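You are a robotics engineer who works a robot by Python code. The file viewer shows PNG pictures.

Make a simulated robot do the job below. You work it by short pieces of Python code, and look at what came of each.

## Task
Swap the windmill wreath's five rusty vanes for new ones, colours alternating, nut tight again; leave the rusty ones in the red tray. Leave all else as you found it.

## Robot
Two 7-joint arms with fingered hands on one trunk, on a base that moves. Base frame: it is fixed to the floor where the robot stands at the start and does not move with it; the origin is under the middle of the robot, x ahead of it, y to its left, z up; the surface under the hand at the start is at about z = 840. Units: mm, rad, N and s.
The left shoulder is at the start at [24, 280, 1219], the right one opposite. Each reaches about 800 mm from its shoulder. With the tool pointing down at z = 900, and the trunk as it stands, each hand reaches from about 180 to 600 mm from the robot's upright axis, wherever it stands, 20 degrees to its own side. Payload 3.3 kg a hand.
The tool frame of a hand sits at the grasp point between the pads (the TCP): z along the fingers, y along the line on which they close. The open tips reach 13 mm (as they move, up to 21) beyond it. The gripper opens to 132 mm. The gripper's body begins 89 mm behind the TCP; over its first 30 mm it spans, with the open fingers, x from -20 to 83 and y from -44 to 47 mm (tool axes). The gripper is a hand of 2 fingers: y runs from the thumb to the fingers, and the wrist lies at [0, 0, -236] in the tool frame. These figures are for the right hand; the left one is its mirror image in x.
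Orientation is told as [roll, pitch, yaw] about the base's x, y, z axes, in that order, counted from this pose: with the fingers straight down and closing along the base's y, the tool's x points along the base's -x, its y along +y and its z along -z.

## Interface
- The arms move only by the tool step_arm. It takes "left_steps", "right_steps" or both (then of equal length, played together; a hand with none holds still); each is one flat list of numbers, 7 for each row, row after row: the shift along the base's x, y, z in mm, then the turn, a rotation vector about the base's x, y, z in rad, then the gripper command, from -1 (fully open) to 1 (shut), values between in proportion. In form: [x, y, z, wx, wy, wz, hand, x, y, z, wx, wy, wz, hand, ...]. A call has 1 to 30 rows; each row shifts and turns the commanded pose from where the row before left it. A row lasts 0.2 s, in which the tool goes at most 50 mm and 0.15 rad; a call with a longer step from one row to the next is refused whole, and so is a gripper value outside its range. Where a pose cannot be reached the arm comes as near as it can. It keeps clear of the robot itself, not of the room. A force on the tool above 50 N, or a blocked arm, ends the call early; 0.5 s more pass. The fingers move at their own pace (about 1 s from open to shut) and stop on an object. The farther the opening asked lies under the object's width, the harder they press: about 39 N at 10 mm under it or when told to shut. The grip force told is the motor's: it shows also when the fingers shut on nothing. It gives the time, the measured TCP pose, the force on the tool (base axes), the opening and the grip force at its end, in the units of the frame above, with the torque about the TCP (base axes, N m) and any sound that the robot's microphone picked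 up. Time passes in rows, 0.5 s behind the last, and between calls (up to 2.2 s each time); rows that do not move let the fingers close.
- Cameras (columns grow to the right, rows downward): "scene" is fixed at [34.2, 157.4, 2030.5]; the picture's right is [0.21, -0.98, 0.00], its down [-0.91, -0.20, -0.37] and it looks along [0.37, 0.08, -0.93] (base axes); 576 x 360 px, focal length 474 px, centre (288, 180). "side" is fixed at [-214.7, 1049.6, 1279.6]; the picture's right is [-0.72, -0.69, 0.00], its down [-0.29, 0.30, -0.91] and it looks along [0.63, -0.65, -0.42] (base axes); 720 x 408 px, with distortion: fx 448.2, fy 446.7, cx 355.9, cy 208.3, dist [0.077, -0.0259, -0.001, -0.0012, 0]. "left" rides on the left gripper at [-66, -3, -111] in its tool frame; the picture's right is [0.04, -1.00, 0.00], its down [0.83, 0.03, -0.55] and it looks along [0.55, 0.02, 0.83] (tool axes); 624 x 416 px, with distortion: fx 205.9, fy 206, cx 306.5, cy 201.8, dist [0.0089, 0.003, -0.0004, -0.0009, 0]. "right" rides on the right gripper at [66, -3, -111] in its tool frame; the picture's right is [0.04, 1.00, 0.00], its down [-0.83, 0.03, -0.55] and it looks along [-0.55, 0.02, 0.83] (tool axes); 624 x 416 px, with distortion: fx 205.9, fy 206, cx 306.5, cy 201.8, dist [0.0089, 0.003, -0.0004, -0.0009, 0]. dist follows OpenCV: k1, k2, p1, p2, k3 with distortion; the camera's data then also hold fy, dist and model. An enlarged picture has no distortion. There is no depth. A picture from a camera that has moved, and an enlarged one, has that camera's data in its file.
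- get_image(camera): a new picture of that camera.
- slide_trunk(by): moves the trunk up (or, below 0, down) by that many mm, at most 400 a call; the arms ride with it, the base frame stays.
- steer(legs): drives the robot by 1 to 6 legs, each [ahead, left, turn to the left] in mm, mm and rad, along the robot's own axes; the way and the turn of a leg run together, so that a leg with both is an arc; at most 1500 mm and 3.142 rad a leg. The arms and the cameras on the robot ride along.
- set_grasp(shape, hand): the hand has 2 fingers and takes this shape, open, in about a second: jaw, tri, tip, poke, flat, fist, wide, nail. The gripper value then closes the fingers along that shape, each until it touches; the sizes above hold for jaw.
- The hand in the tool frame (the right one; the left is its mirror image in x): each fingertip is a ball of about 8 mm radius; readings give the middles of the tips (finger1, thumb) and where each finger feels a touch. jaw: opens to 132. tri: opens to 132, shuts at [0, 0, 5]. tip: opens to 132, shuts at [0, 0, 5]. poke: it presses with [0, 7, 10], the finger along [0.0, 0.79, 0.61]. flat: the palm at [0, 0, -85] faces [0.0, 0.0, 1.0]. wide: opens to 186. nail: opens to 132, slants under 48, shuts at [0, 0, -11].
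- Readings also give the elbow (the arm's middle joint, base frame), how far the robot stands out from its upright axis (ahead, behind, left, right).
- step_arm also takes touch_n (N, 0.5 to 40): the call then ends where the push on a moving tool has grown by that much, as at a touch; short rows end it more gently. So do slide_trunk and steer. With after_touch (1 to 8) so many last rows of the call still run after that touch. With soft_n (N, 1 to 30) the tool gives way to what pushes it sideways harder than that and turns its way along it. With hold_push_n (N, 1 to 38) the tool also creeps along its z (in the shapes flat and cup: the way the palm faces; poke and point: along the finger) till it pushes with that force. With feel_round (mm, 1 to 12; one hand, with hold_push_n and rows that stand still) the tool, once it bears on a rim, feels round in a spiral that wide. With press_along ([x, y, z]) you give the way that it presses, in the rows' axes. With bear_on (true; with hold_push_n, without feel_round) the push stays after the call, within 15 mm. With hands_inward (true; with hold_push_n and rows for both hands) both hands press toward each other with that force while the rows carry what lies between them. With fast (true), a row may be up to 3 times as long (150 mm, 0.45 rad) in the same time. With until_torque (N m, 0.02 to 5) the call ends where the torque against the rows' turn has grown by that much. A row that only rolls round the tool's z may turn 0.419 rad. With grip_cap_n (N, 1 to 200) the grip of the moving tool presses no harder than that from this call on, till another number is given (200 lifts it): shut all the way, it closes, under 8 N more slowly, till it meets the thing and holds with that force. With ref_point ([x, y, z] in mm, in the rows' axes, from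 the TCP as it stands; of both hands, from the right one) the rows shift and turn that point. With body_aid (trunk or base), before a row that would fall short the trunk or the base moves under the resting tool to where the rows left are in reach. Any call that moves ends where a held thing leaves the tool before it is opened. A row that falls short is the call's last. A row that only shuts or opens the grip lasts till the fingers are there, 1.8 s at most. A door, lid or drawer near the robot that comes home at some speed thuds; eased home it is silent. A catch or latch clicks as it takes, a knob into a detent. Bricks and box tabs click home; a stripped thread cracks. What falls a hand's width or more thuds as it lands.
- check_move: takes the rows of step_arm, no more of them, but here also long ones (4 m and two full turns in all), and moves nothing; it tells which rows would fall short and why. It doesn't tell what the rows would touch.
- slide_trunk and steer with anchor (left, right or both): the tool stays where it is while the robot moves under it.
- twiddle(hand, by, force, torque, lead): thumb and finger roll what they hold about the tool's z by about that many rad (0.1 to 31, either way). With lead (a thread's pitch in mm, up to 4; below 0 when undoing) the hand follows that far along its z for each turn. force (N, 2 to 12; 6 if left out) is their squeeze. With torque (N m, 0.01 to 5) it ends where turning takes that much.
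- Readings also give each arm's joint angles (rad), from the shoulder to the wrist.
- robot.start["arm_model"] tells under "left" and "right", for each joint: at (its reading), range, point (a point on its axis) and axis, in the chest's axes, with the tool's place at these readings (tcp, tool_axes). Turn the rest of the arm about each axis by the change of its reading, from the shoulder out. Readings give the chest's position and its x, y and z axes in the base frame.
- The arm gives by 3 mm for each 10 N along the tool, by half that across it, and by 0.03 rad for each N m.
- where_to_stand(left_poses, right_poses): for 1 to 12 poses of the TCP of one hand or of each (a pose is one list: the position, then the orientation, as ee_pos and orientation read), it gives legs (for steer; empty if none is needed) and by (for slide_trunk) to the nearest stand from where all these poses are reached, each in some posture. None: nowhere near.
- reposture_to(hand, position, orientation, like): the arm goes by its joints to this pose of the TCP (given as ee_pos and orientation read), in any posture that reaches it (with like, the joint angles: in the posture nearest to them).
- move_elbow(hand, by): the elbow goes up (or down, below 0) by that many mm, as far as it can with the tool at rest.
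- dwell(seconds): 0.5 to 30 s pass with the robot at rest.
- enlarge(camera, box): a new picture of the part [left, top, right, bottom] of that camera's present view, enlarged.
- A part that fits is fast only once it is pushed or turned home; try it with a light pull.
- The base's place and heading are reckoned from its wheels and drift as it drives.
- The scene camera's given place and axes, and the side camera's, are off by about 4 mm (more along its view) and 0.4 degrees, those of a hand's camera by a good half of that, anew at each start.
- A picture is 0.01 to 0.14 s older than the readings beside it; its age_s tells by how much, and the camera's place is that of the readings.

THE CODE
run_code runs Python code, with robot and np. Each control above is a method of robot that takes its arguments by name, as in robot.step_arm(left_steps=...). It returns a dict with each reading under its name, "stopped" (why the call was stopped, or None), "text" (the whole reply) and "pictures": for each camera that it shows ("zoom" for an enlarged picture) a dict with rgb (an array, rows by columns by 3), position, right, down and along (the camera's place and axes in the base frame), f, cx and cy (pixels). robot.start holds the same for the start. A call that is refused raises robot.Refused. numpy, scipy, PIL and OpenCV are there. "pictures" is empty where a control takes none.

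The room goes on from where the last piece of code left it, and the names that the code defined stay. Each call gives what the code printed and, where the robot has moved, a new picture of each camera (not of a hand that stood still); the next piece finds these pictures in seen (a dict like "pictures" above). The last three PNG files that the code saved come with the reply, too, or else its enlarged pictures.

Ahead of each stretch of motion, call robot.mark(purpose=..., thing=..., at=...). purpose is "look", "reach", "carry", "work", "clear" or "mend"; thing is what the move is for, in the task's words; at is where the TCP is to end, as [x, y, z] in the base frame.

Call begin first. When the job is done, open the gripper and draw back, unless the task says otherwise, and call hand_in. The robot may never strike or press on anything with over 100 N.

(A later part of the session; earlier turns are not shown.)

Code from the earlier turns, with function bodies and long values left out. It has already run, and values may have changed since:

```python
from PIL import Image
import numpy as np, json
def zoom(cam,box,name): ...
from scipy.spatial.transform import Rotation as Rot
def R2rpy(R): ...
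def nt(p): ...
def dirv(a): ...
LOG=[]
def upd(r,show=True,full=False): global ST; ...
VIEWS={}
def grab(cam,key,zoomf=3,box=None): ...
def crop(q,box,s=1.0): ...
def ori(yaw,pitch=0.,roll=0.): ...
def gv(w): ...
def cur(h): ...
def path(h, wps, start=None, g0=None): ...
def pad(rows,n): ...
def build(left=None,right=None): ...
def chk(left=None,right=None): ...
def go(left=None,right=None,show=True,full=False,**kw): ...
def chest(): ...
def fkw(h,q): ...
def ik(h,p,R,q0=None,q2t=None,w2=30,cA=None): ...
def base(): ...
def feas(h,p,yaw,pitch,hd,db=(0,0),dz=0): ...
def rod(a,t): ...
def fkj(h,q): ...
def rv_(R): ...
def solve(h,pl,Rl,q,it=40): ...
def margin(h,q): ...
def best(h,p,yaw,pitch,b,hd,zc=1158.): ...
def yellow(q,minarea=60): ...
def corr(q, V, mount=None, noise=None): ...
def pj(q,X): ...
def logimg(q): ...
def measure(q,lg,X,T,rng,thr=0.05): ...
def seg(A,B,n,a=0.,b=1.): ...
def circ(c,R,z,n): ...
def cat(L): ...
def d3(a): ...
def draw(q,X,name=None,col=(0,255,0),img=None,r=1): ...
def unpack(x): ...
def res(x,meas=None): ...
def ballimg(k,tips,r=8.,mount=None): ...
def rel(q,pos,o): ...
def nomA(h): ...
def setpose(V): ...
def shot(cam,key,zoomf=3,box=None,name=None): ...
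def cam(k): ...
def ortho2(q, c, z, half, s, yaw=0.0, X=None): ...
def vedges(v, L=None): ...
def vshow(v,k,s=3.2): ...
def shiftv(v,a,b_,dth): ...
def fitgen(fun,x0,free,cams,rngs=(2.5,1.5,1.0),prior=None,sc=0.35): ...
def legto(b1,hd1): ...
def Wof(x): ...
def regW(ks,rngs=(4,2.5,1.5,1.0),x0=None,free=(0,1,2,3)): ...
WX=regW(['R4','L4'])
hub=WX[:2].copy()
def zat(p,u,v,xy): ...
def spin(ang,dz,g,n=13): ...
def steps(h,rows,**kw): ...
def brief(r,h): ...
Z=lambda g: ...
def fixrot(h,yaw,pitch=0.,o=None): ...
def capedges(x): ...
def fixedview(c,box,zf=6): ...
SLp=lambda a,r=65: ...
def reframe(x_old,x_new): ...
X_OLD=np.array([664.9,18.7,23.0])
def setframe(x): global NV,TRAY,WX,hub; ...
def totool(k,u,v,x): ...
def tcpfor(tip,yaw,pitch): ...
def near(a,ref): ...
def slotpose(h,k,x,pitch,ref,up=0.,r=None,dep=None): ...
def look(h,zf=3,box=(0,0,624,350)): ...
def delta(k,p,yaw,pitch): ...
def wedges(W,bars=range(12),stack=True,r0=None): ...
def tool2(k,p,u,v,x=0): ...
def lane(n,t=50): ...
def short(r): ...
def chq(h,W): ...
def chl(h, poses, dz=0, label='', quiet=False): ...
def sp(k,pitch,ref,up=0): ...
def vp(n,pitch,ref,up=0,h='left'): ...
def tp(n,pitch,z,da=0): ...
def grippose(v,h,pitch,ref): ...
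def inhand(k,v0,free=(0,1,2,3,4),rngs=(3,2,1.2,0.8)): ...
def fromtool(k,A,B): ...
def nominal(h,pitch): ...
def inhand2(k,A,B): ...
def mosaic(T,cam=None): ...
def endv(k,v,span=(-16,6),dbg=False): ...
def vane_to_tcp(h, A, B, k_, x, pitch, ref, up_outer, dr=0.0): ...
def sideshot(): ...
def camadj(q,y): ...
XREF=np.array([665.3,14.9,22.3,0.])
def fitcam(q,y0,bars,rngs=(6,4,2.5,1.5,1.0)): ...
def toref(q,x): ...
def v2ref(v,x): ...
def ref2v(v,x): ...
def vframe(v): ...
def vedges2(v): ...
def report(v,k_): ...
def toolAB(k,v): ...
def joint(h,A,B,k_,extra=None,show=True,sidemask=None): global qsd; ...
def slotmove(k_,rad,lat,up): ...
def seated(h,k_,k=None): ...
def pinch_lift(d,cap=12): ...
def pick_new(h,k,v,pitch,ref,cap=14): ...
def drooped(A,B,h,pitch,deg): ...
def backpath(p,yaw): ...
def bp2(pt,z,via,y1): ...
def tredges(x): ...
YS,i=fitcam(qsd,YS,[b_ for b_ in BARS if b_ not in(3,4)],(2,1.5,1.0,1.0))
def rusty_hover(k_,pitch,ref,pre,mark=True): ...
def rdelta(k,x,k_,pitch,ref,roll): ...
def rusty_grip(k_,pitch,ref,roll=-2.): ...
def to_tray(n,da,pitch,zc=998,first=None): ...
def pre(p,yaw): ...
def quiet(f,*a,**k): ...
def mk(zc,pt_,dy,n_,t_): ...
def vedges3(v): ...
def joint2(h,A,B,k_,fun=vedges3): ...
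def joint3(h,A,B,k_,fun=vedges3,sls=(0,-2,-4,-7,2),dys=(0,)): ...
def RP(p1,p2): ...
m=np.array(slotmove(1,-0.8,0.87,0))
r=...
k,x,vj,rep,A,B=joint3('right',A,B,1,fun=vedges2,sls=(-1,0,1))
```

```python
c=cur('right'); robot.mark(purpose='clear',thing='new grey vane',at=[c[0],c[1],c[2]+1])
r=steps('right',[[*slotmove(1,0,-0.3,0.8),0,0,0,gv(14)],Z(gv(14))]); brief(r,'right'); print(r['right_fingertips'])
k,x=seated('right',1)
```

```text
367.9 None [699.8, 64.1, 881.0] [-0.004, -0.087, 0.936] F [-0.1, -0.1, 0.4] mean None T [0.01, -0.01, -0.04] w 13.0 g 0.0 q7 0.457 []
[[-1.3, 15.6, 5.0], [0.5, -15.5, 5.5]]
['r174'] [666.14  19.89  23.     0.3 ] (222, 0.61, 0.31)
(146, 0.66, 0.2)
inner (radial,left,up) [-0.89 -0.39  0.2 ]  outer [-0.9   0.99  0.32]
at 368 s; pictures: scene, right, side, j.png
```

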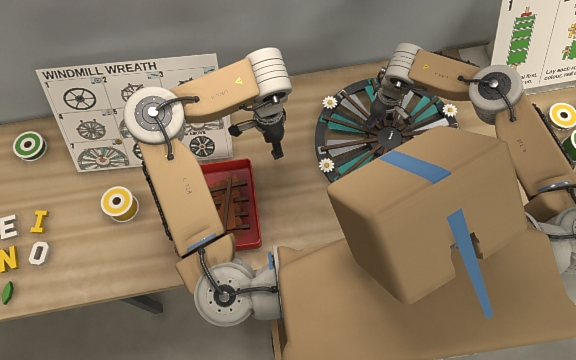

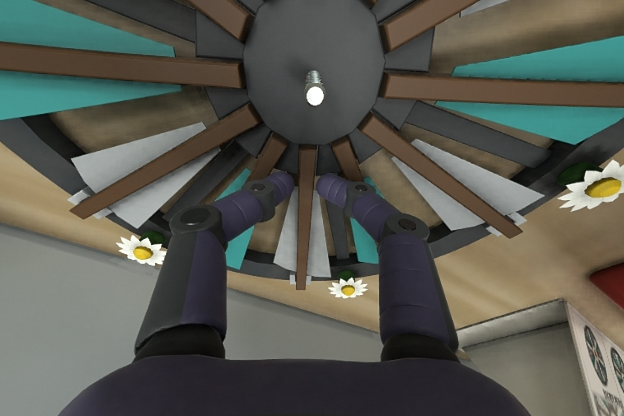

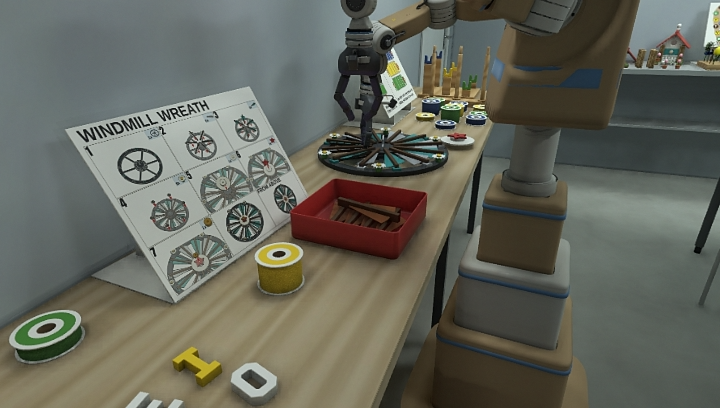

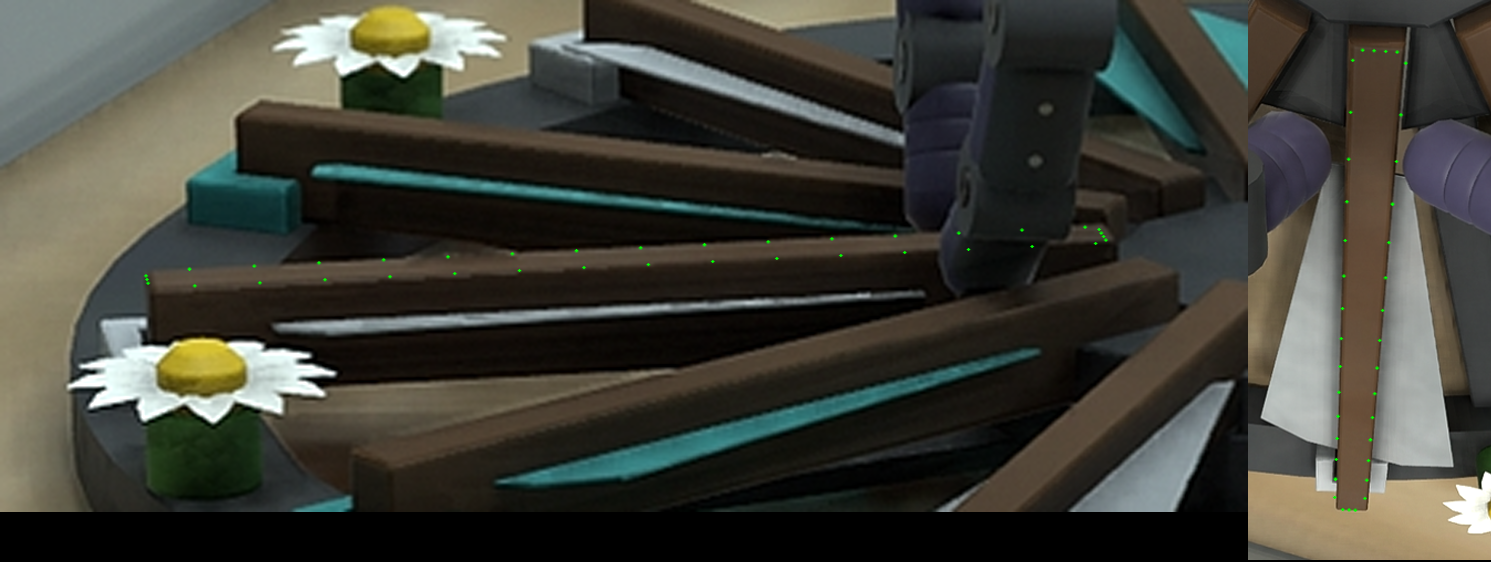

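```python
BARS=list(range(12))
last=None
for L_ in LOG:
    if 'right_ee_pos' in L_ and L_['clock']<135:
        print(L_['clock'],L_['right_ee_pos'],np.round(np.degrees(L_['right_orientation']),0),'w',L_['right_width'],'g',L_['right_grip_force'],'F',L_.get('right_mean force') or L_['right_wrist_force'],'T',L_['right_torque'][2],L_['right_fingertips'],L_.get('right_touch'),'| L',L_['left_ee_pos'])
```

```text
2.4 [631.9, -112.3, 1072.2] [-0. -0. 10.] w 131.7 g 0.0 F [-0.6, -0.5, 0.9] T -0.03 [[0.2, 73.8, 5.1], [0.1, -73.8, 4.1]] None | L [545.7, 212.9, 1020.5]
3.7 [632.8, -113.2, 1013.6] [-0. -0. 10.] w 131.7 g 0.0 F [-0.4, -0.5, 0.0] T 0.0 [[0.2, 73.8, 5.1], [0.1, -73.8, 4.1]] None | L [545.2, 213.5, 960.5]
4.6 [633.0, -111.8, 1011.5] [-0.  0. 10.] w 131.7 g 0.1 F [0.4, 0.2, 0.0] T 0.0 [[0.2, 73.8, 5.1], [0.1, -73.8, 4.1]] None | L [547.3, 212.9, 959.4]
8.9 [659.5, 1.9, 963.5] [-0.  0. 10.] w 56.7 g 0.1 F [-1.0, 0.1, -0.2] T -0.01 [[-0.6, 37.1, 5.1], [-0.2, -36.3, 4.0]] None | L [629.9, 207.5, 899.7]
14.4 [659.3, 2.3, 963.6] [ 0.  0. 10.] w 56.8 g 0.0 F [-0.6, 0.1, 0.4] T -0.02 [[-0.6, 37.1, 5.1], [-0.2, -36.3, 4.0]] None | L [630.1, 209.8, 898.8]
16.5 [663.8, 21.4, 908.3] [-0. -0. 10.] w 45.8 g 0.0 F [0.3, -0.6, 1.3] T -0.01 [[0.4, 30.4, 5.1], [0.3, -30.2, 3.9]] [[-3.2, 30.4, 13.7], None] | L [637.3, 210.1, 873.4]
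17.6 [664.1, 19.1, 909.1] [-0. -0. 10.] w 46.5 g 0.0 F [0.19, 0.23, 0.44] T 0.06 [[0.2, 30.9, 4.6], [0.3, -30.2, 3.9]] [[-3.8, 31.2, 13.2], None] | L [637.0, 210.1, 870.4]
19.0 [665.5, 20.7, 910.5] [ 0. -0. 10.] w 29.1 g 29.4 F [-0.54, 1.44, -0.03] T -0.1 [[0.0, 18.4, 4.2], [-0.2, -18.7, 3.0]] [[1.0, 13.6, 4.1], [-0.6, -13.5, 2.9]] | L [637.0, 210.2, 870.4]
21.6 [665.5, 20.8, 910.9] [ 0.  0. 24.] w 28.2 g 29.9 F [0.1, 1.4, -0.2] T -0.05 [[0.0, 18.4, 4.2], [-0.2, -18.7, 3.0]] [[1.1, 14.5, 4.2], [-0.2, -13.4, 3.0]] | L [637.0, 210.2, 870.4]
83.2 [663.1, 18.7, 916.4] [  -0.   -1. -105.] w 36.0 g 0.0 F [-0.22, 0.16, -0.23] T 0.02 [[0.1, 25.8, 5.4], [0.0, -26.9, 4.9]] None | L [637.5, 210.2, 870.5]
86.5 [666.1, 20.5, 915.3] [ -0.  -0. -54.] w 38.6 g 0.0 F [-0.3, -1.0, 0.1] T 0.02 [[-0.5, 27.1, 4.8], [0.3, -28.4, 5.4]] None | L [637.5, 210.1, 870.5]
90.9 [665.6, 20.9, 914.8] [  -0.   -0. -105.] w 25.0 g 11.9 F [-0.71, 1.12, -2.02] T 0.02 [[0.3, 20.6, 5.2], [-0.1, -19.9, 3.8]] [[0.7, 15.1, 5.0], [-1.1, -13.4, 3.3]] | L [637.4, 210.1, 870.5]
98.7 [663.9, 19.1, 916.1] [  -0.   -0. -105.] w 26.8 g 12.1 F [-0.29, 0.13, -0.46] T 0.03 [[0.3, 20.6, 5.2], [-0.1, -19.9, 3.8]] [[1.2, 14.1, 5.2], [-1.9, -15.1, 4.1]] | L [637.4, 210.1, 870.5]
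99.2 [664.0, 19.2, 916.1] [  -0.   -0. -105.] w 26.8 g 12.0 F [0.08, 0.23, -0.75] T -0.01 [[0.3, 20.6, 5.2], [-0.1, -19.9, 3.8]] [[0.9, 13.8, 5.3], [-0.9, -15.6, 3.8]] | L [637.4, 210.1, 870.5]
100.0 [663.0, 17.9, 924.2] [  -0.   -0. -105.] w 26.8 g 11.9 F [-0.5, 0.1, -0.8] T -0.02 [[0.3, 20.6, 5.2], [-0.1, -19.9, 3.8]] [[1.0, 13.5, 5.2], [-1.5, -15.4, 3.9]] | L [637.4, 210.1, 870.5]
104.1 [553.2, -229.9, 869.6] [  1.   0. 158.] w 26.8 g 11.7 F [-0.1, 0.3, -0.6] T -0.02 [[0.3, 20.6, 5.2], [-0.1, -19.9, 3.8]] [[0.5, 14.9, 4.9], [-1.9, -14.8, 4.5]] | L [637.4, 209.9, 870.5]
106.2 [551.9, -230.8, 855.0] [  1.   0. 158.] w 26.7 g 12.1 F [-0.2, 0.0, -1.4] T 0.01 [[-0.4, 19.0, 4.3], [-0.1, -19.9, 3.8]] [[2.1, 13.9, 3.9], [-0.6, -13.8, 3.7]] | L [637.4, 209.8, 870.5]
107.2 [551.9, -230.2, 855.2] [  1.   0. 158.] w 40.4 g 0.1 F [0.05, 0.26, 0.41] T 0.0 [[0.3, 27.1, 5.2], [-0.6, -28.0, 4.1]] None | L [637.4, 209.8, 870.5]
111.7 [662.7, 17.1, 883.2] [-1. -0. 68.] w 130.6 g 0.1 F [-0.9, -0.7, 0.0] T 0.01 [[-0.6, 74.3, 5.1], [0.3, -74.0, 3.8]] None | L [637.4, 209.9, 870.5]
113.9 [666.2, 17.9, 882.2] [-0.  0. 68.] w 106.7 g 18.7 F [0.11, 0.07, -0.05] T 0.0 [[0.1, 60.5, 7.1], [-0.6, -56.5, 5.7]] [[-0.5, 55.0, 6.3], [0.0, -50.9, 6.3]] | L [637.4, 209.9, 870.5]
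116.0 [671.4, 17.2, 899.4] [-0.  0. 68.] w 68.8 g 16.8 F [11.7, -5.6, 0.8] T 0.02 [[0.4, 37.1, 5.4], [0.3, -49.8, 4.4]] [[-0.5, 33.3, 7.9], [-0.2, -45.5, 6.3]] | L [637.5, 209.8, 870.5]
117.2 [665.4, 19.2, 897.9] [ 0. -0. 68.] w 131.2 g 0.1 F [1.48, -0.46, 0.27] T 0.02 [[-0.3, 75.2, 4.9], [0.1, -74.9, 3.9]] None | L [637.3, 209.8, 870.5]
120.0 [665.5, 18.5, 877.2] [ 0.  0. 68.] w 103.5 g 9.6 F [-0.53, 0.11, 0.71] T -0.05 [[0.3, 59.1, 6.2], [-0.2, -58.8, 4.6]] [[0.4, 54.6, 4.2], [0.2, -52.3, 2.0]] | L [637.3, 209.8, 870.5]
121.2 [667.1, 20.0, 882.4] [ 0.  0. 68.] w 102.8 g 10.3 F [-0.57, 0.16, -0.52] T -0.01 [[-0.8, 58.1, 5.2], [-0.2, -58.8, 4.6]] [[-0.1, 54.1, 1.6], [0.3, -51.9, 1.8]] | L [637.3, 209.8, 870.5]
124.0 [663.9, 19.8, 920.5] [ 0.  0. 68.] w 102.4 g 9.6 F [0.32, 0.06, -0.61] T 0.0 [[-0.8, 58.1, 5.2], [-0.2, -58.8, 4.6]] [[0.5, 54.0, 2.2], [0.3, -53.5, 1.9]] | L [637.3, 209.8, 870.5]
128.3 [553.0, -232.0, 865.7] [ 0.  0. 68.] w 102.3 g 8.3 F [-0.7, 0.2, -0.6] T -0.02 [[-0.8, 58.1, 5.2], [-0.2, -58.8, 4.6]] [[0.2, 53.6, 1.5], [0.6, -53.1, 2.0]] | L [636.3, 210.6, 942.1]
129.8 [552.9, -229.0, 857.9] [ 0.  0. 68.] w 102.1 g 7.8 F [-0.4, -0.4, -0.2] T 0.0 [[-0.8, 58.1, 5.2], [-0.2, -58.8, 4.6]] [[-0.6, 54.2, 1.4], [-1.0, -52.9, 2.1]] | L [636.3, 210.5, 942.2]
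130.8 [553.1, -229.0, 857.6] [ 0.  0. 68.] w 101.9 g 6.5 F [0.41, -0.16, 0.91] T 0.01 [[-0.8, 58.1, 5.2], [-0.2, -58.8, 4.6]] [[0.1, 53.4, 1.0], [0.1, -52.2, 0.8]] | L [636.3, 210.5, 942.2]
132.6 [553.5, -229.6, 856.9] [ 0.  0. 68.] w 132.0 g 0.1 F [-0.06, -0.12, 0.15] T -0.05 [[0.3, 73.8, 4.7], [-0.3, -74.3, 5.3]] None | L [636.3, 210.5, 942.2]
133.9 [552.5, -228.6, 935.9] [ 0. -0. 68.] w 132.0 g 0.0 F [-0.8, 0.2, -0.2] T -0.01 [[0.3, 73.8, 4.7], [-0.3, -74.3, 5.3]] None | L [636.5, 210.4, 942.6]
at 368 s; pictures: none, as the robot has not moved
```

```python
f_,da_=reframe(X_OLD,WX); PARK=f_([551.7,-229.1]); print(PARK,da_)
q=cam('r169') if 'r169' in VIEWS else None
Rw=[dict(d=[0,0,16],v=16),dict(d=[-4,-10,40],v=42,g=gv(30)),dict(p=[*(PARK+[22,50]),930],yaw=68,pitch=0,g=-1,v=46),dict(p=[*PARK,895],v=36),dict(p=[*PARK,880],v=15)]
if chq('right',Rw+[dict(p=[*PARK,856])]):
    c=cur('right'); robot.mark(purpose='clear',thing='new grey vane',at=[c[0]-4,c[1]-10,c[2]+56])
    r=go(right=Rw[:2],show=False)
    robot.mark(purpose='reach',thing='cap with star',at=[*PARK,858.8])
    r=go(right=Rw[2:]); print(r['right_fingertips'],r['right_joint angles'])
    k=look('right'); q=cam(k)
    xc,i=fitgen(capedges,[*PARK,862.2,0,0,0,0,33],(0,1,2,7),[q],(4,3,2),prior=[5,5,3,6]); print(xc,i)
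    xc,i=fitgen(capedges,xc,range(8),[q],(2,1.2,0.8),prior=[5,5,3,15,15,2,2,6]); print(xc,i)
    o=crop(q,[450,150,1400,950],1.0); draw(o,capedges(xc)[0],'t.png')
```

```text
[ 551.99 -229.36] -0.06556219827833587
12 every row is in reach
t 371.2 stopped: None
  left [495.5, 303.1, 1039.5] [0.0, -0.003, 2.206] F [-0.4, 0.4, 0.1] T [-0.01, -0.01, 0.01] w 20.7 g 0.0
  right [550.6, -230.6, 879.6] [0.0, 0.004, 1.185] F [0.8, -0.7, -0.3] T [-0.04, 0.05, 0.01] w 131.6 g 0.1
[[0.3, 73.6, 4.4], [-0.4, -74.5, 5.3]] [1.653, 1.025, -2.161, 2.286, -1.136, -0.307, 0.358]
[ 554.21 -228.44  860.8     0.      0.      0.      0.     33.53] (200, 0.9, 0.15)
[ 554.3  -228.43  860.61    7.61   -2.45   -0.26    0.06   33.39] (196, 0.96, 0.06)
at 371 s; pictures: scene, right, side, t.png
```

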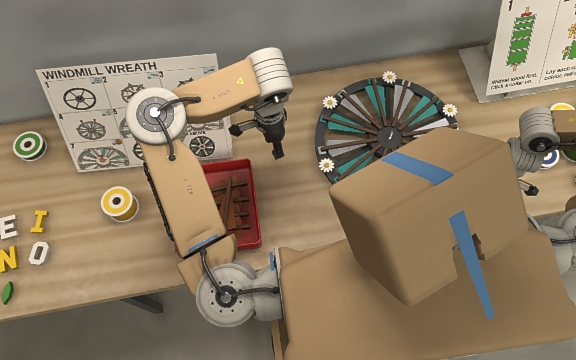

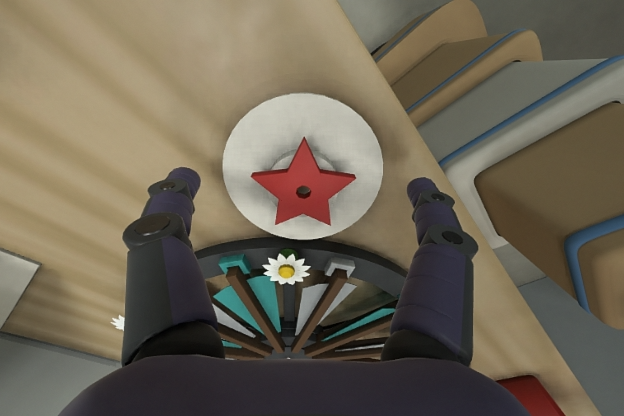

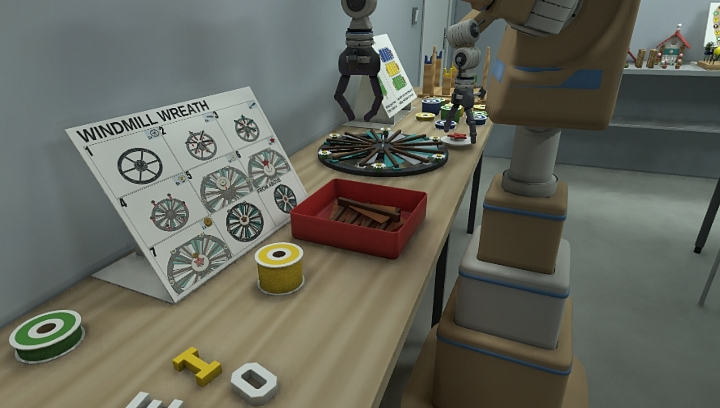

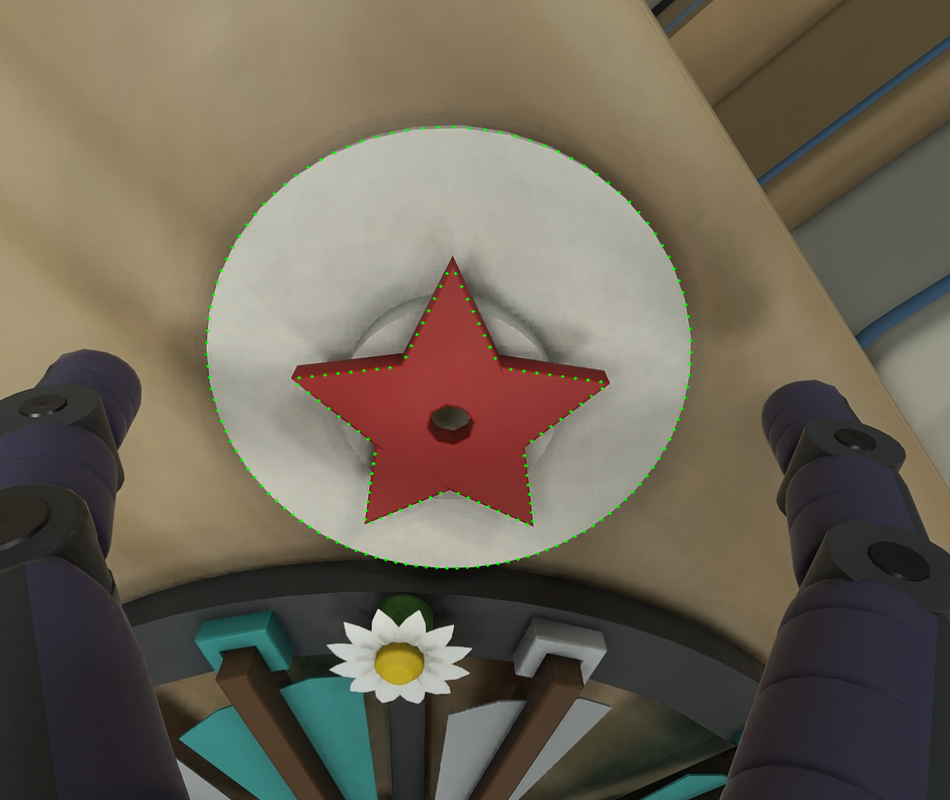

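```python
d,rv=delta(k,[xc[0],xc[1],xc[2]-3.0],68,0); print(d,rv*1000)
r=steps('right',[[d[0]*.8,d[1]*.8,d[2]*0.4,*rv,-1],[d[0]*.2,d[1]*.2,d[2]*0.35,0,0,0,gv(126)],[0,0,d[2]*0.25,0,0,0,gv(122)]]); brief(r,'right'); print(r['right_fingertips'],r.get('right_touch'))
k=look('right'); q=cam(k); xc,i=fitgen(capedges,xc,range(8),[q],(3,2,1.2,0.8),prior=[5,5,3,15,15,2,2,6]); print(xc,i)
d,rv=delta(k,[xc[0],xc[1],xc[2]-3.0],68,0); print(d@d3(68),d@d3(158),d[2],rv*1000)
o=crop(q,[450,150,1400,950],0.8); draw(o,capedges(xc)[0],'t.png')
```

```text
[  3.51   3.2  -21.06] [ 2.54 -3.23  2.09]
373.0 None [554.4, -227.2, 858.1] [-0.005, -0.001, 1.196] F [-0.7, 0.2, 0.3] mean None T [0.01, 0.04, -0.01] w 119.6 g 0.0 q7 0.309 []
[[0.0, 68.7, 6.3], [-0.1, -69.3, 4.2]] None
[ 553.63 -230.21  860.29    4.98   -2.76   -0.37    0.15   33.35] (191, 0.99, 0.05)
-1.742467758019152 -1.3790661346713904 0.4251576623468054 [-0.39  6.3  -8.16]
at 373 s; pictures: scene, right, side, t.png
```

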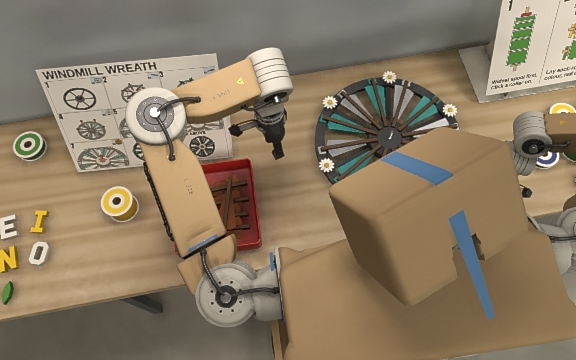

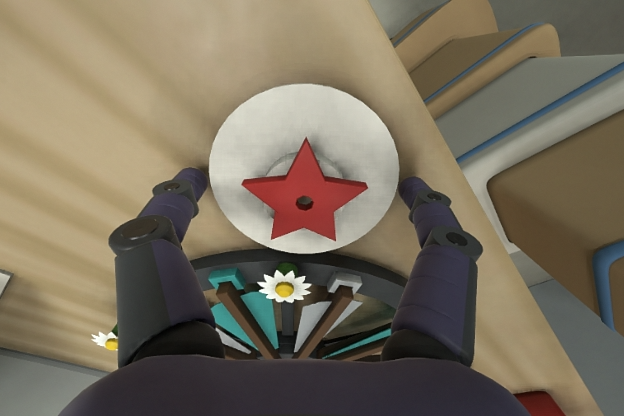

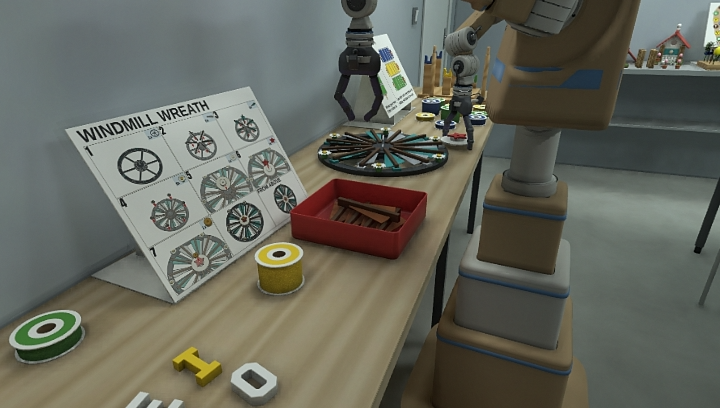

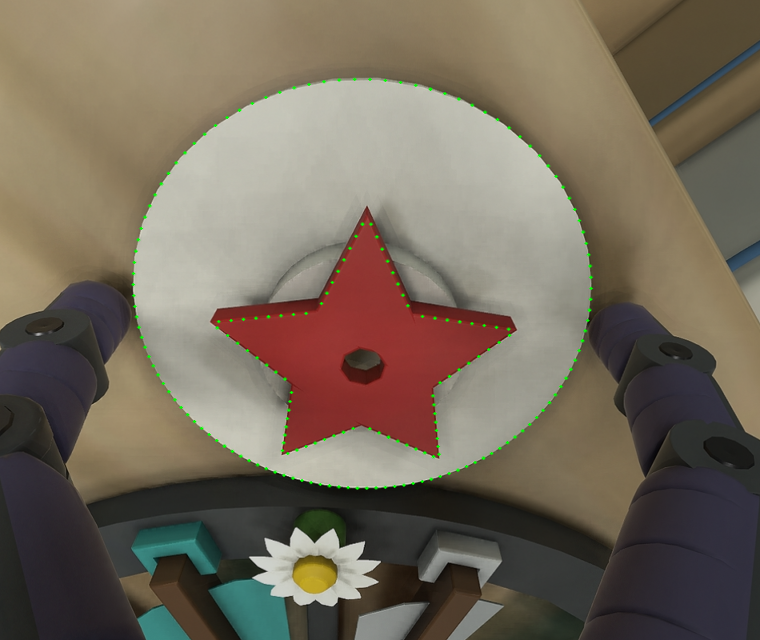

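```python
m=-1.7*d3(68)-0.3*d3(158); g=gv(100)
r=steps('right',[[*m,0,0.004,-0.006,gv(122)],Z(g),Z(g),Z(g)],grip_cap_n=10); brief(r,'right'); print(r['right_fingertips'],r.get('right_touch'))
robot.mark(purpose='carry',thing='cap with star',at=[*hub,877.5])
r=steps('right',[[0,0,2,0,0,0,g],[0,0,4,0,0,0,g],[0,0,8,0,0,0,g]]); brief(r,'right'); print(r['right_fingertips'],r.get('right_touch'))
k=look('right'); q=cam(k); x0=np.array(xc); x0[2]+=14; x0[:2]=VIEWS[k]['pos'][:2]
xc,i=fitgen(capedges,x0,range(8),[q],(4,3,2,1.2,0.8),prior=[5,5,3,40,40,2,2,6]); print(xc,i, xc[:3]-VIEWS[k]['pos'])
o=crop(q,[450,150,1400,950],0.8); draw(o,capedges(xc)[0],'t.png')
z=zoom('side',[420,105,500,160],'z1.png')
```

```text
374.7 None [554.5, -228.6, 857.5] [-0.005, -0.004, 1.186] F [-0.8, -0.5, 0.3] mean [0.25, -0.16, 0.0] T [-0.03, 0.03, -0.04] w 99.6 g 4.5 q7 0.311 []
[[0.3, 55.3, 6.1], [0.1, -59.7, 4.7]] [[-0.2, 52.9, -0.1], [0.0, -53.9, 1.6]]
375.7 None [553.2, -228.2, 871.8] [-0.004, -0.005, 1.183] F [-0.8, -0.2, -0.5] mean None T [0.0, 0.04, 0.0] w 99.6 g 1.3 q7 0.342 []
[[0.2, 57.9, 5.0], [0.1, -61.3, 3.7]] [[-0.1, 51.6, 0.9], [0.1, -54.0, 0.9]]
[ 554.92 -228.75  875.16   15.85   23.4    -0.65    0.24   33.48] (193, 0.96, 0.06) [ 1.54 -0.78  4.32]
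at 376 s; pictures: scene, right, side, t.png, z1.png
```

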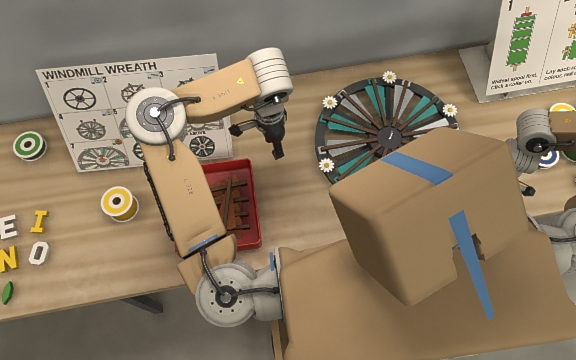

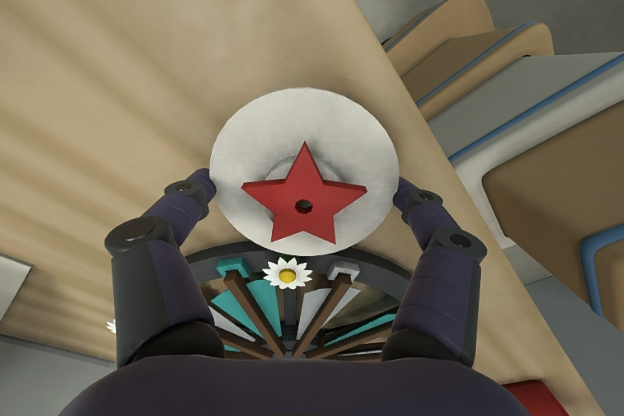

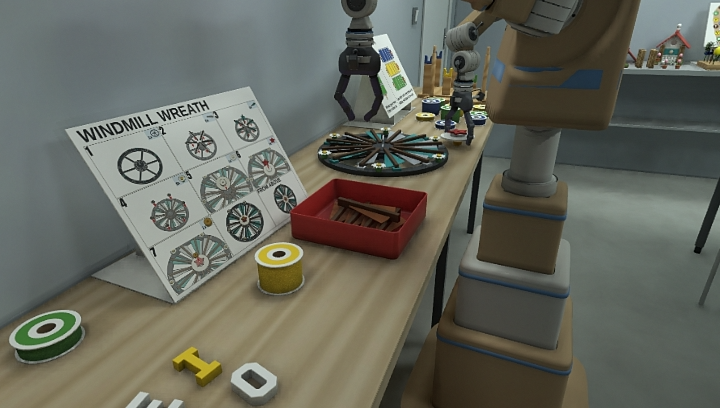

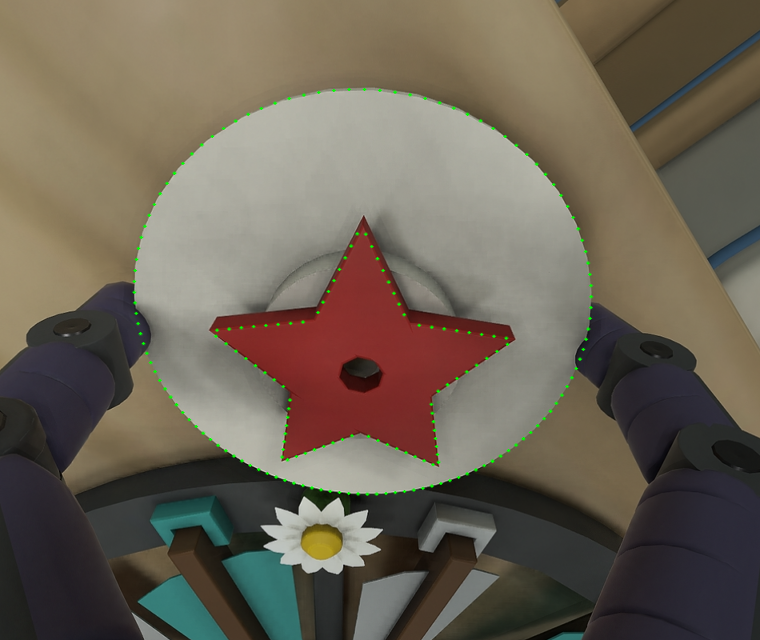

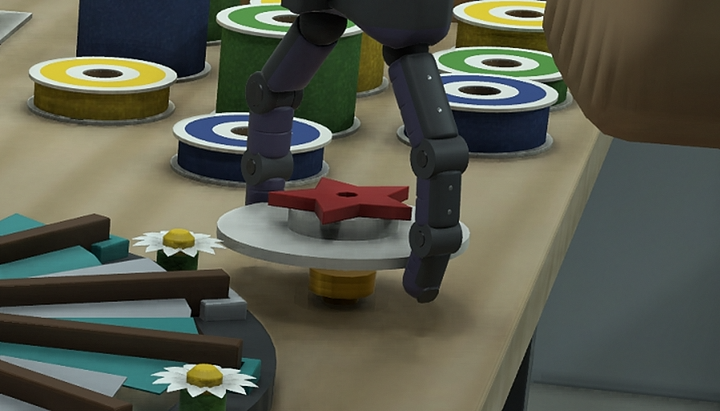

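```python
g=gv(95.8)
r=steps('right',[[0,0,4,0,0,0,g],[0,0,10,0,0,0,g],[1,2,16,0,0,0,g]],grip_cap_n=7); brief(r,'right'); print(r['right_fingertips'],r.get('right_touch'))
k=look('right'); q=cam(k); x0=np.array(xc); x0[:3]=VIEWS[k]['pos']+[1.5,-0.8,5]
xc,i=fitgen(capedges,x0,range(8),[q],(4,3,2,1.2,0.8),prior=[5,5,3,40,40,2,2,6]); print(xc,i, xc[:3]-VIEWS[k]['pos'],'tilt roll/pitch',xc[3:5]@dirv(68),xc[3:5]@dirv(158))
o=crop(q,[450,150,1400,950],0.8); draw(o,capedges(xc)[0],'t.png')
z=zoom('side',[420,100,500,155],'z1.png')
```

```text
376.9 None [554.7, -227.8, 901.0] [0.002, -0.001, 1.184] F [0.0, 1.3, -0.2] mean None T [0.0, 0.0, 0.0] w 97.2 g 6.4 q7 0.408 []
[[-0.6, 56.0, 5.4], [0.9, -59.7, 4.5]] [[0.8, 52.4, -0.6], [1.1, -54.1, 0.7]]
[ 555.8  -228.2   905.8    17.57   41.24   -0.66    0.19   33.56] (188, 0.96, 0.07) [ 1.73 -0.82  4.89] tilt roll/pitch 44.8206325154981 -0.8423601333069761
at 377 s; pictures: scene, right, side, t.png, z1.png
```

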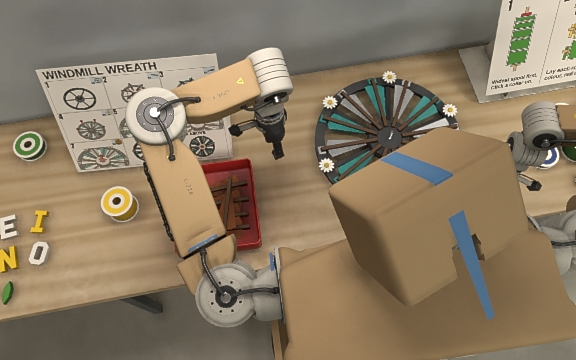

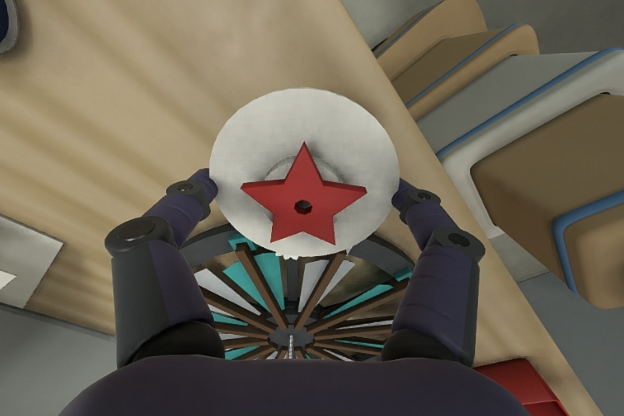

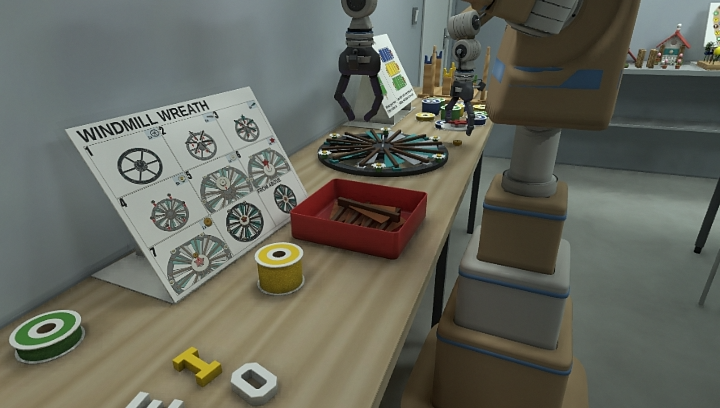

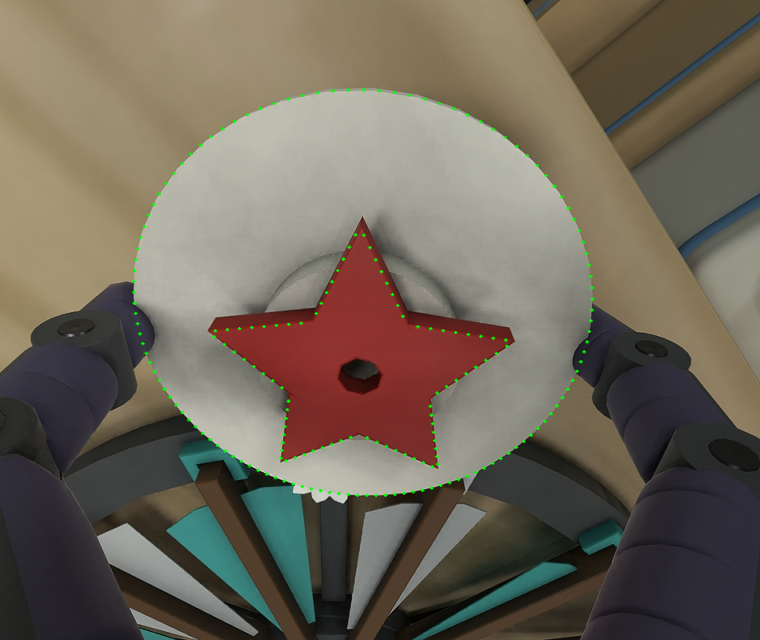

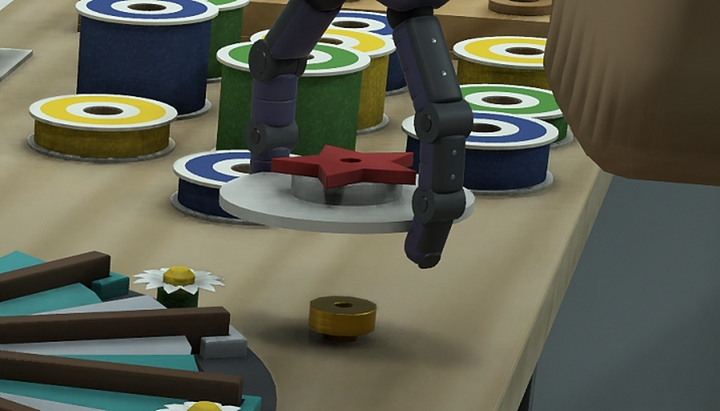

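```python
def capjoint(x0):
    k=look('right'); q=cam(k); x=regW([k],(3,2,1.2,1)); qh=toref(q,x); qsr=camadj(sideshot(),YS)
    x0=np.array(x0,float); xc,i=fitgen(capedges,x0,range(8),[q],(4,3,2,1.2,0.8),prior=[5,5,3,40,40,2,2,6]); print('hand only',xc,i,'off',xc[:2]-x[:2],'z',xc[2]-x[3],'in hand',xc[:3]-VIEWS[k]['pos'])
    dR=rod(np.array([0,0,1.]),np.radians(XREF[2]-x[2])); xr_=np.array(xc); xr_[:3]=np.array([*XREF[:2],0])+dR@(xc[:3]-[x[0],x[1],x[3]]); xr_[7]+=XREF[2]-x[2]
    xj,i=fitgen(capedges,xr_,range(8),[qh,qsr],(2.5,1.6,1.1,0.8),prior=[5,5,3,40,40,2,2,6])
    Rm=Rot.from_rotvec([xj[3]*1e-3,xj[4]*1e-3,0]).as_matrix(); bot=xj[:3]+Rm@[0,0,-5.1]; top=xj[:3]+Rm@[xj[5],xj[6],15]
    print('joint',xj,i,'\n bottom off',bot[:2]-XREF[:2],'z',bot[2],' star off',top[:2]-XREF[:2])
    u=pj(qsr,np.array([[*XREF[:2],895.]]))[0][0]; l,t=int(u[0]-170),max(0,int(u[1]-110)); o=crop(qsr,[l,t,l+340,t+200],3.0)
    im1=draw(o,np.vstack([capedges(xj)[0][::2],[[*XREF[:2],z_] for z_ in range(872,906,4)]])); o2=crop(qh,[560,200,1300,850],600/650); im2=draw(o2,capedges(xj)[0])
    H=max(im1.shape[0],im2.shape[0]); Image.fromarray(np.hstack([np.pad(im,((0,H-im.shape[0]),(0,0),(0,0))) for im in(im1,im2)])).save('j.png')
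    return k,x,xc,xj,bot
tgt=np.array([*(hub-[1.7,-0.8]),912.])
Rw=[dict(p=[568,-198,920],v=24),dict(p=[*(tgt[:2]-[8,18]),922],pitch=0,roll=-2.1,v=32),dict(p=tgt+[0,0,5],v=14),dict(p=tgt,v=6)]
if chq('right',Rw+[dict(d=[0,0,-35])]):
    r=go(right=Rw); print(r['right_fingertips'],r.get('right_touch'),r['right_joint angles'])
    x0=np.array(xc); x0[:3]=np.array(r['right_ee_pos'])+[1.7,-0.8,4.9]; x0[3:5]=8*dirv(68)
    k,x,xc,xj,bot=capjoint(x0)
```

```text
13 every row is in reach
t 380.4 stopped: None
  left [494.4, 303.6, 1039.8] [0.0, -0.001, 2.206] F [0.4, 0.5, 0.2] T [0.02, 0.01, -0.01] w 20.7 g 0.0
  right [663.3, 19.9, 914.0] [-0.039, -0.006, 1.18] F [-0.5, 0.5, -0.5] T [0.01, -0.02, -0.02] w 97.2 g 5.3
[[-0.6, 56.0, 5.4], [0.9, -59.7, 4.5]] [[-0.5, 51.8, -1.2], [0.3, -54.5, 0.2]] [1.658, 0.145, -1.986, 1.33, -1.201, 0.127, 0.379]
['r179'] [665.91  18.19  23.02   0.61] (309, 0.71, 0.27)
hand only [664.44  19.03 918.11   7.48   2.09  -0.65   0.36  33.45] (192, 0.96, 0.07) off [-1.46  0.84] z 917.5024490761974 in hand [ 1.57 -0.9   4.9 ]
joint [663.84  15.8  917.82   0.54   4.46  -0.79  -0.03  32.71] (364, 0.92, 0.08) 
 bottom off [-1.49  0.9 ] z 912.7171494166471  star off [-2.19  0.87]
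at 380 s; pictures: scene, right, side, j.png
```

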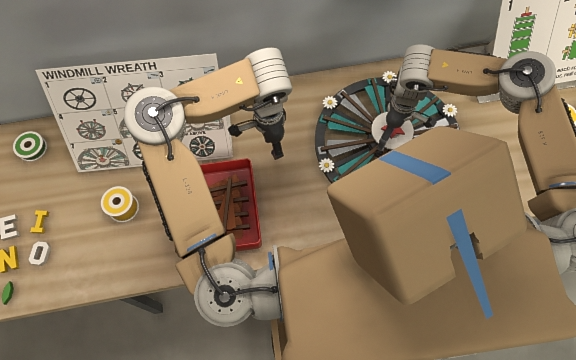

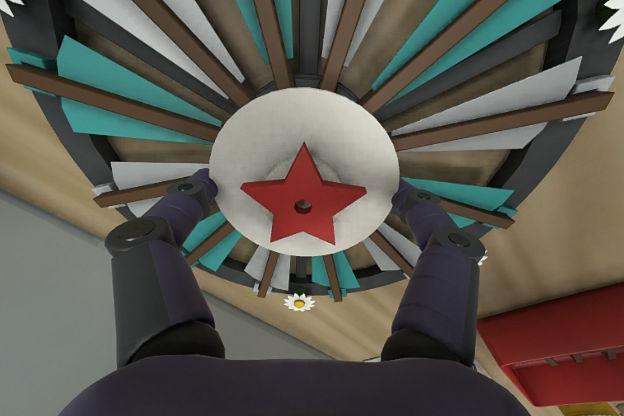

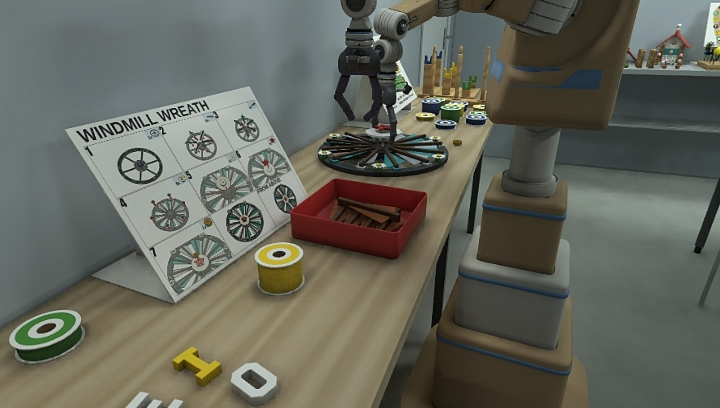

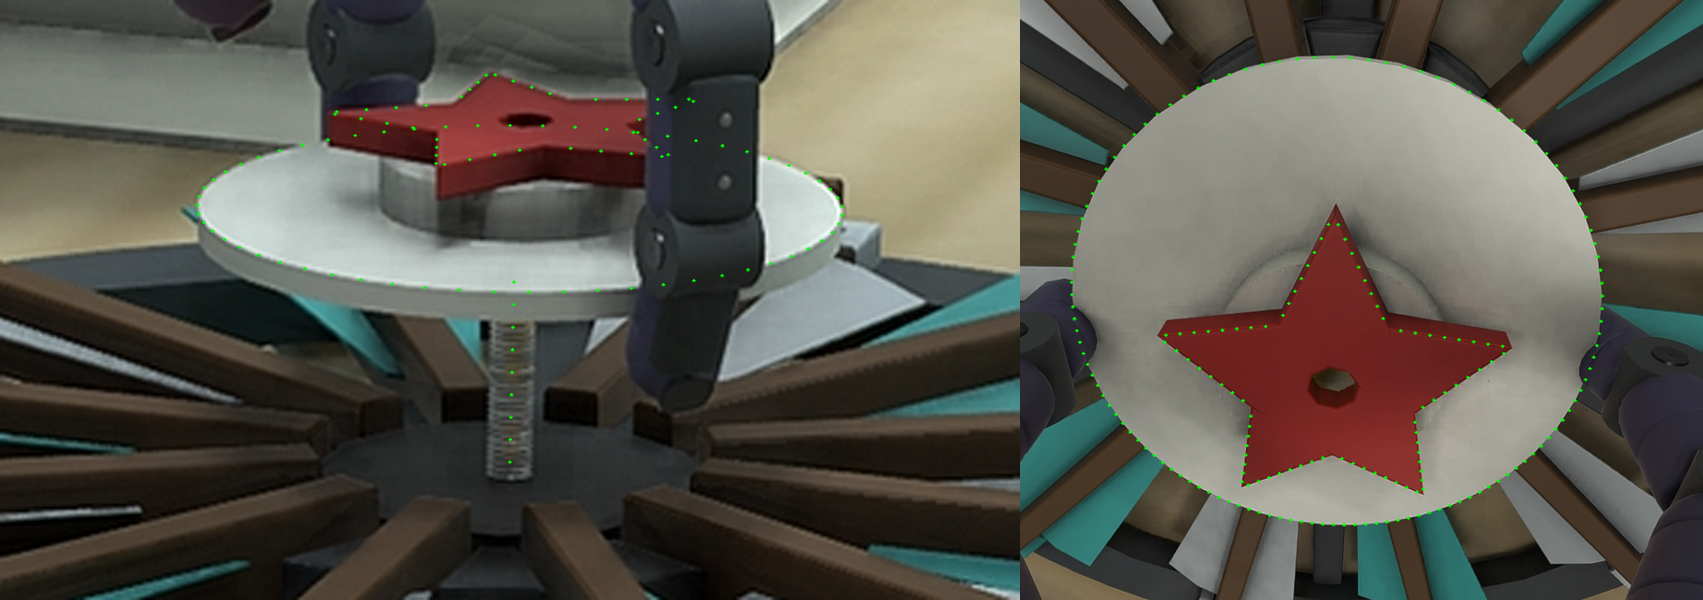

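```python
r=steps('right',[[1.75,-0.9,-3,0,0,0,g],[0,0,-2.2,0,0,0,g]]); brief(r,'right')
x0=np.array(xc); x0[:3]=np.array(r['right_ee_pos'])+[1.2,-0.9,4.5]
k,x,xc,xj,bot=capjoint(x0)
```

```text
381.1 None [663.5, 18.8, 907.5] [-0.039, -0.004, 1.181] F [-0.2, 0.4, -0.3] mean None T [-0.04, -0.01, 0.01] w 97.2 g 5.6 q7 0.367 []
['r180'] [665.24  17.13  23.01  -0.53] (316, 0.66, 0.28)
hand only [665.39  16.73 912.64   7.01   1.79  -0.65   0.38  33.39] (191, 0.96, 0.06) off [ 0.14 -0.4 ] z 913.1628049330599 in hand [ 1.58 -0.89  4.93]
joint [665.47  14.62 913.31   0.53   4.64  -0.77   0.04  32.69] (363, 0.92, 0.08) 
 bottom off [ 0.14 -0.27] z 908.2124863234648  star off [-0.53 -0.24]
at 381 s; pictures: scene, right, side, j.png
```

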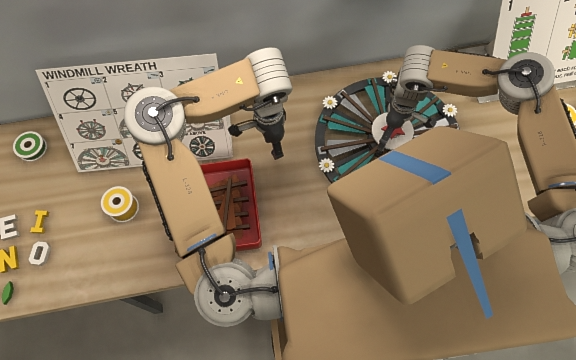

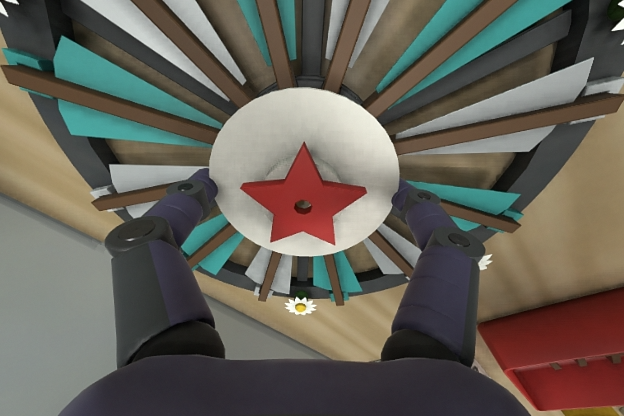

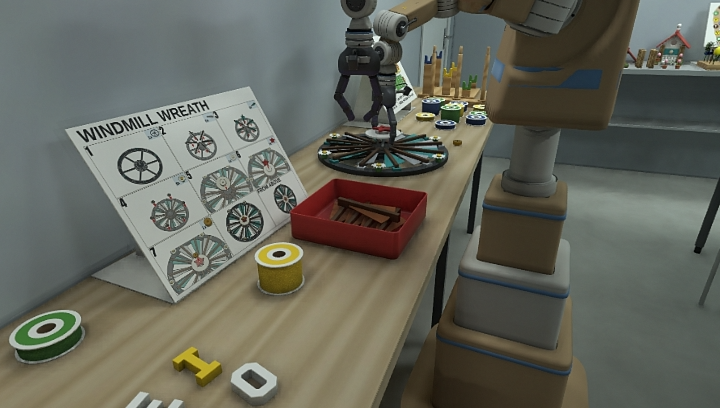

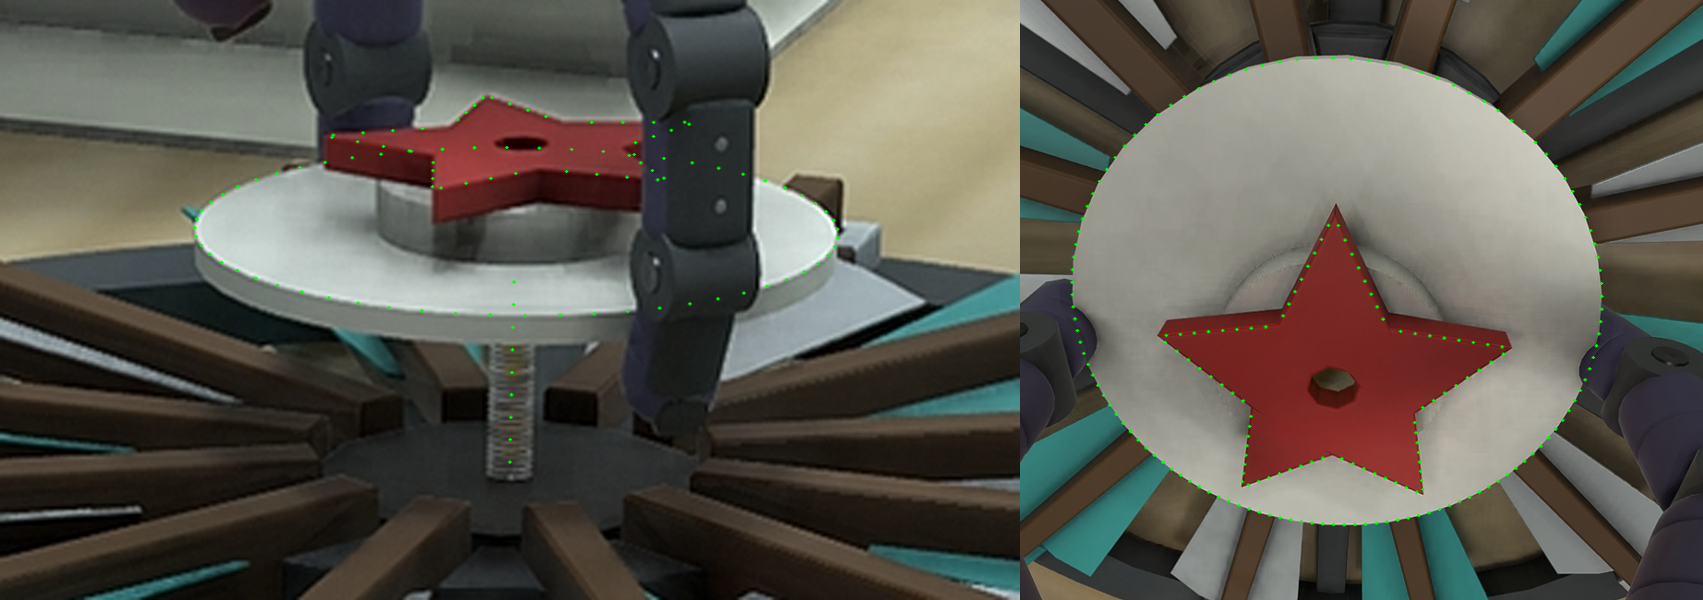

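```python
r=steps('right',[[0.3,0.3,-2,0,0,0,g],[0,0,-2.5,0,0,0,g],[0,0,-2.5,0,0,0,g],[0,0,-3,0,0,0,g]],touch_n=3); brief(r,'right'); print(r['right_fingertips'],r.get('right_touch'))
x0=np.array(xc); x0[:3]=np.array(r['right_ee_pos'])+[1.6,-0.9,4.9]
k,x,xc,xj,bot=capjoint(x0)
```

```text
382.3 None [665.3, 18.3, 896.6] [-0.036, -0.005, 1.181] F [-0.2, 0.4, -0.6] mean None T [0.0, 0.0, -0.04] w 97.2 g 5.2 q7 0.358 []
[[-0.6, 56.0, 5.4], [0.9, -59.7, 4.5]] [[-0.2, 52.0, -1.4], [0.2, -53.7, 1.4]]
['r181'] [666.74  19.    23.06  -0.05] (297, 0.69, 0.26)
hand only [667.2   18.19 902.54  -1.91   8.75  -0.6    0.43  33.46] (191, 0.95, 0.08) off [ 0.46 -0.82] z 902.5900426300578 in hand [ 1.54 -0.8   4.97]
joint [665.8   13.95 903.27 -11.22  13.19  -0.89  -0.09  32.75] (364, 0.88, 0.11) 
 bottom off [ 0.44 -1.  ] z 898.173329692941  star off [-0.19 -0.87]
at 382 s; pictures: scene, right, side, j.png
```

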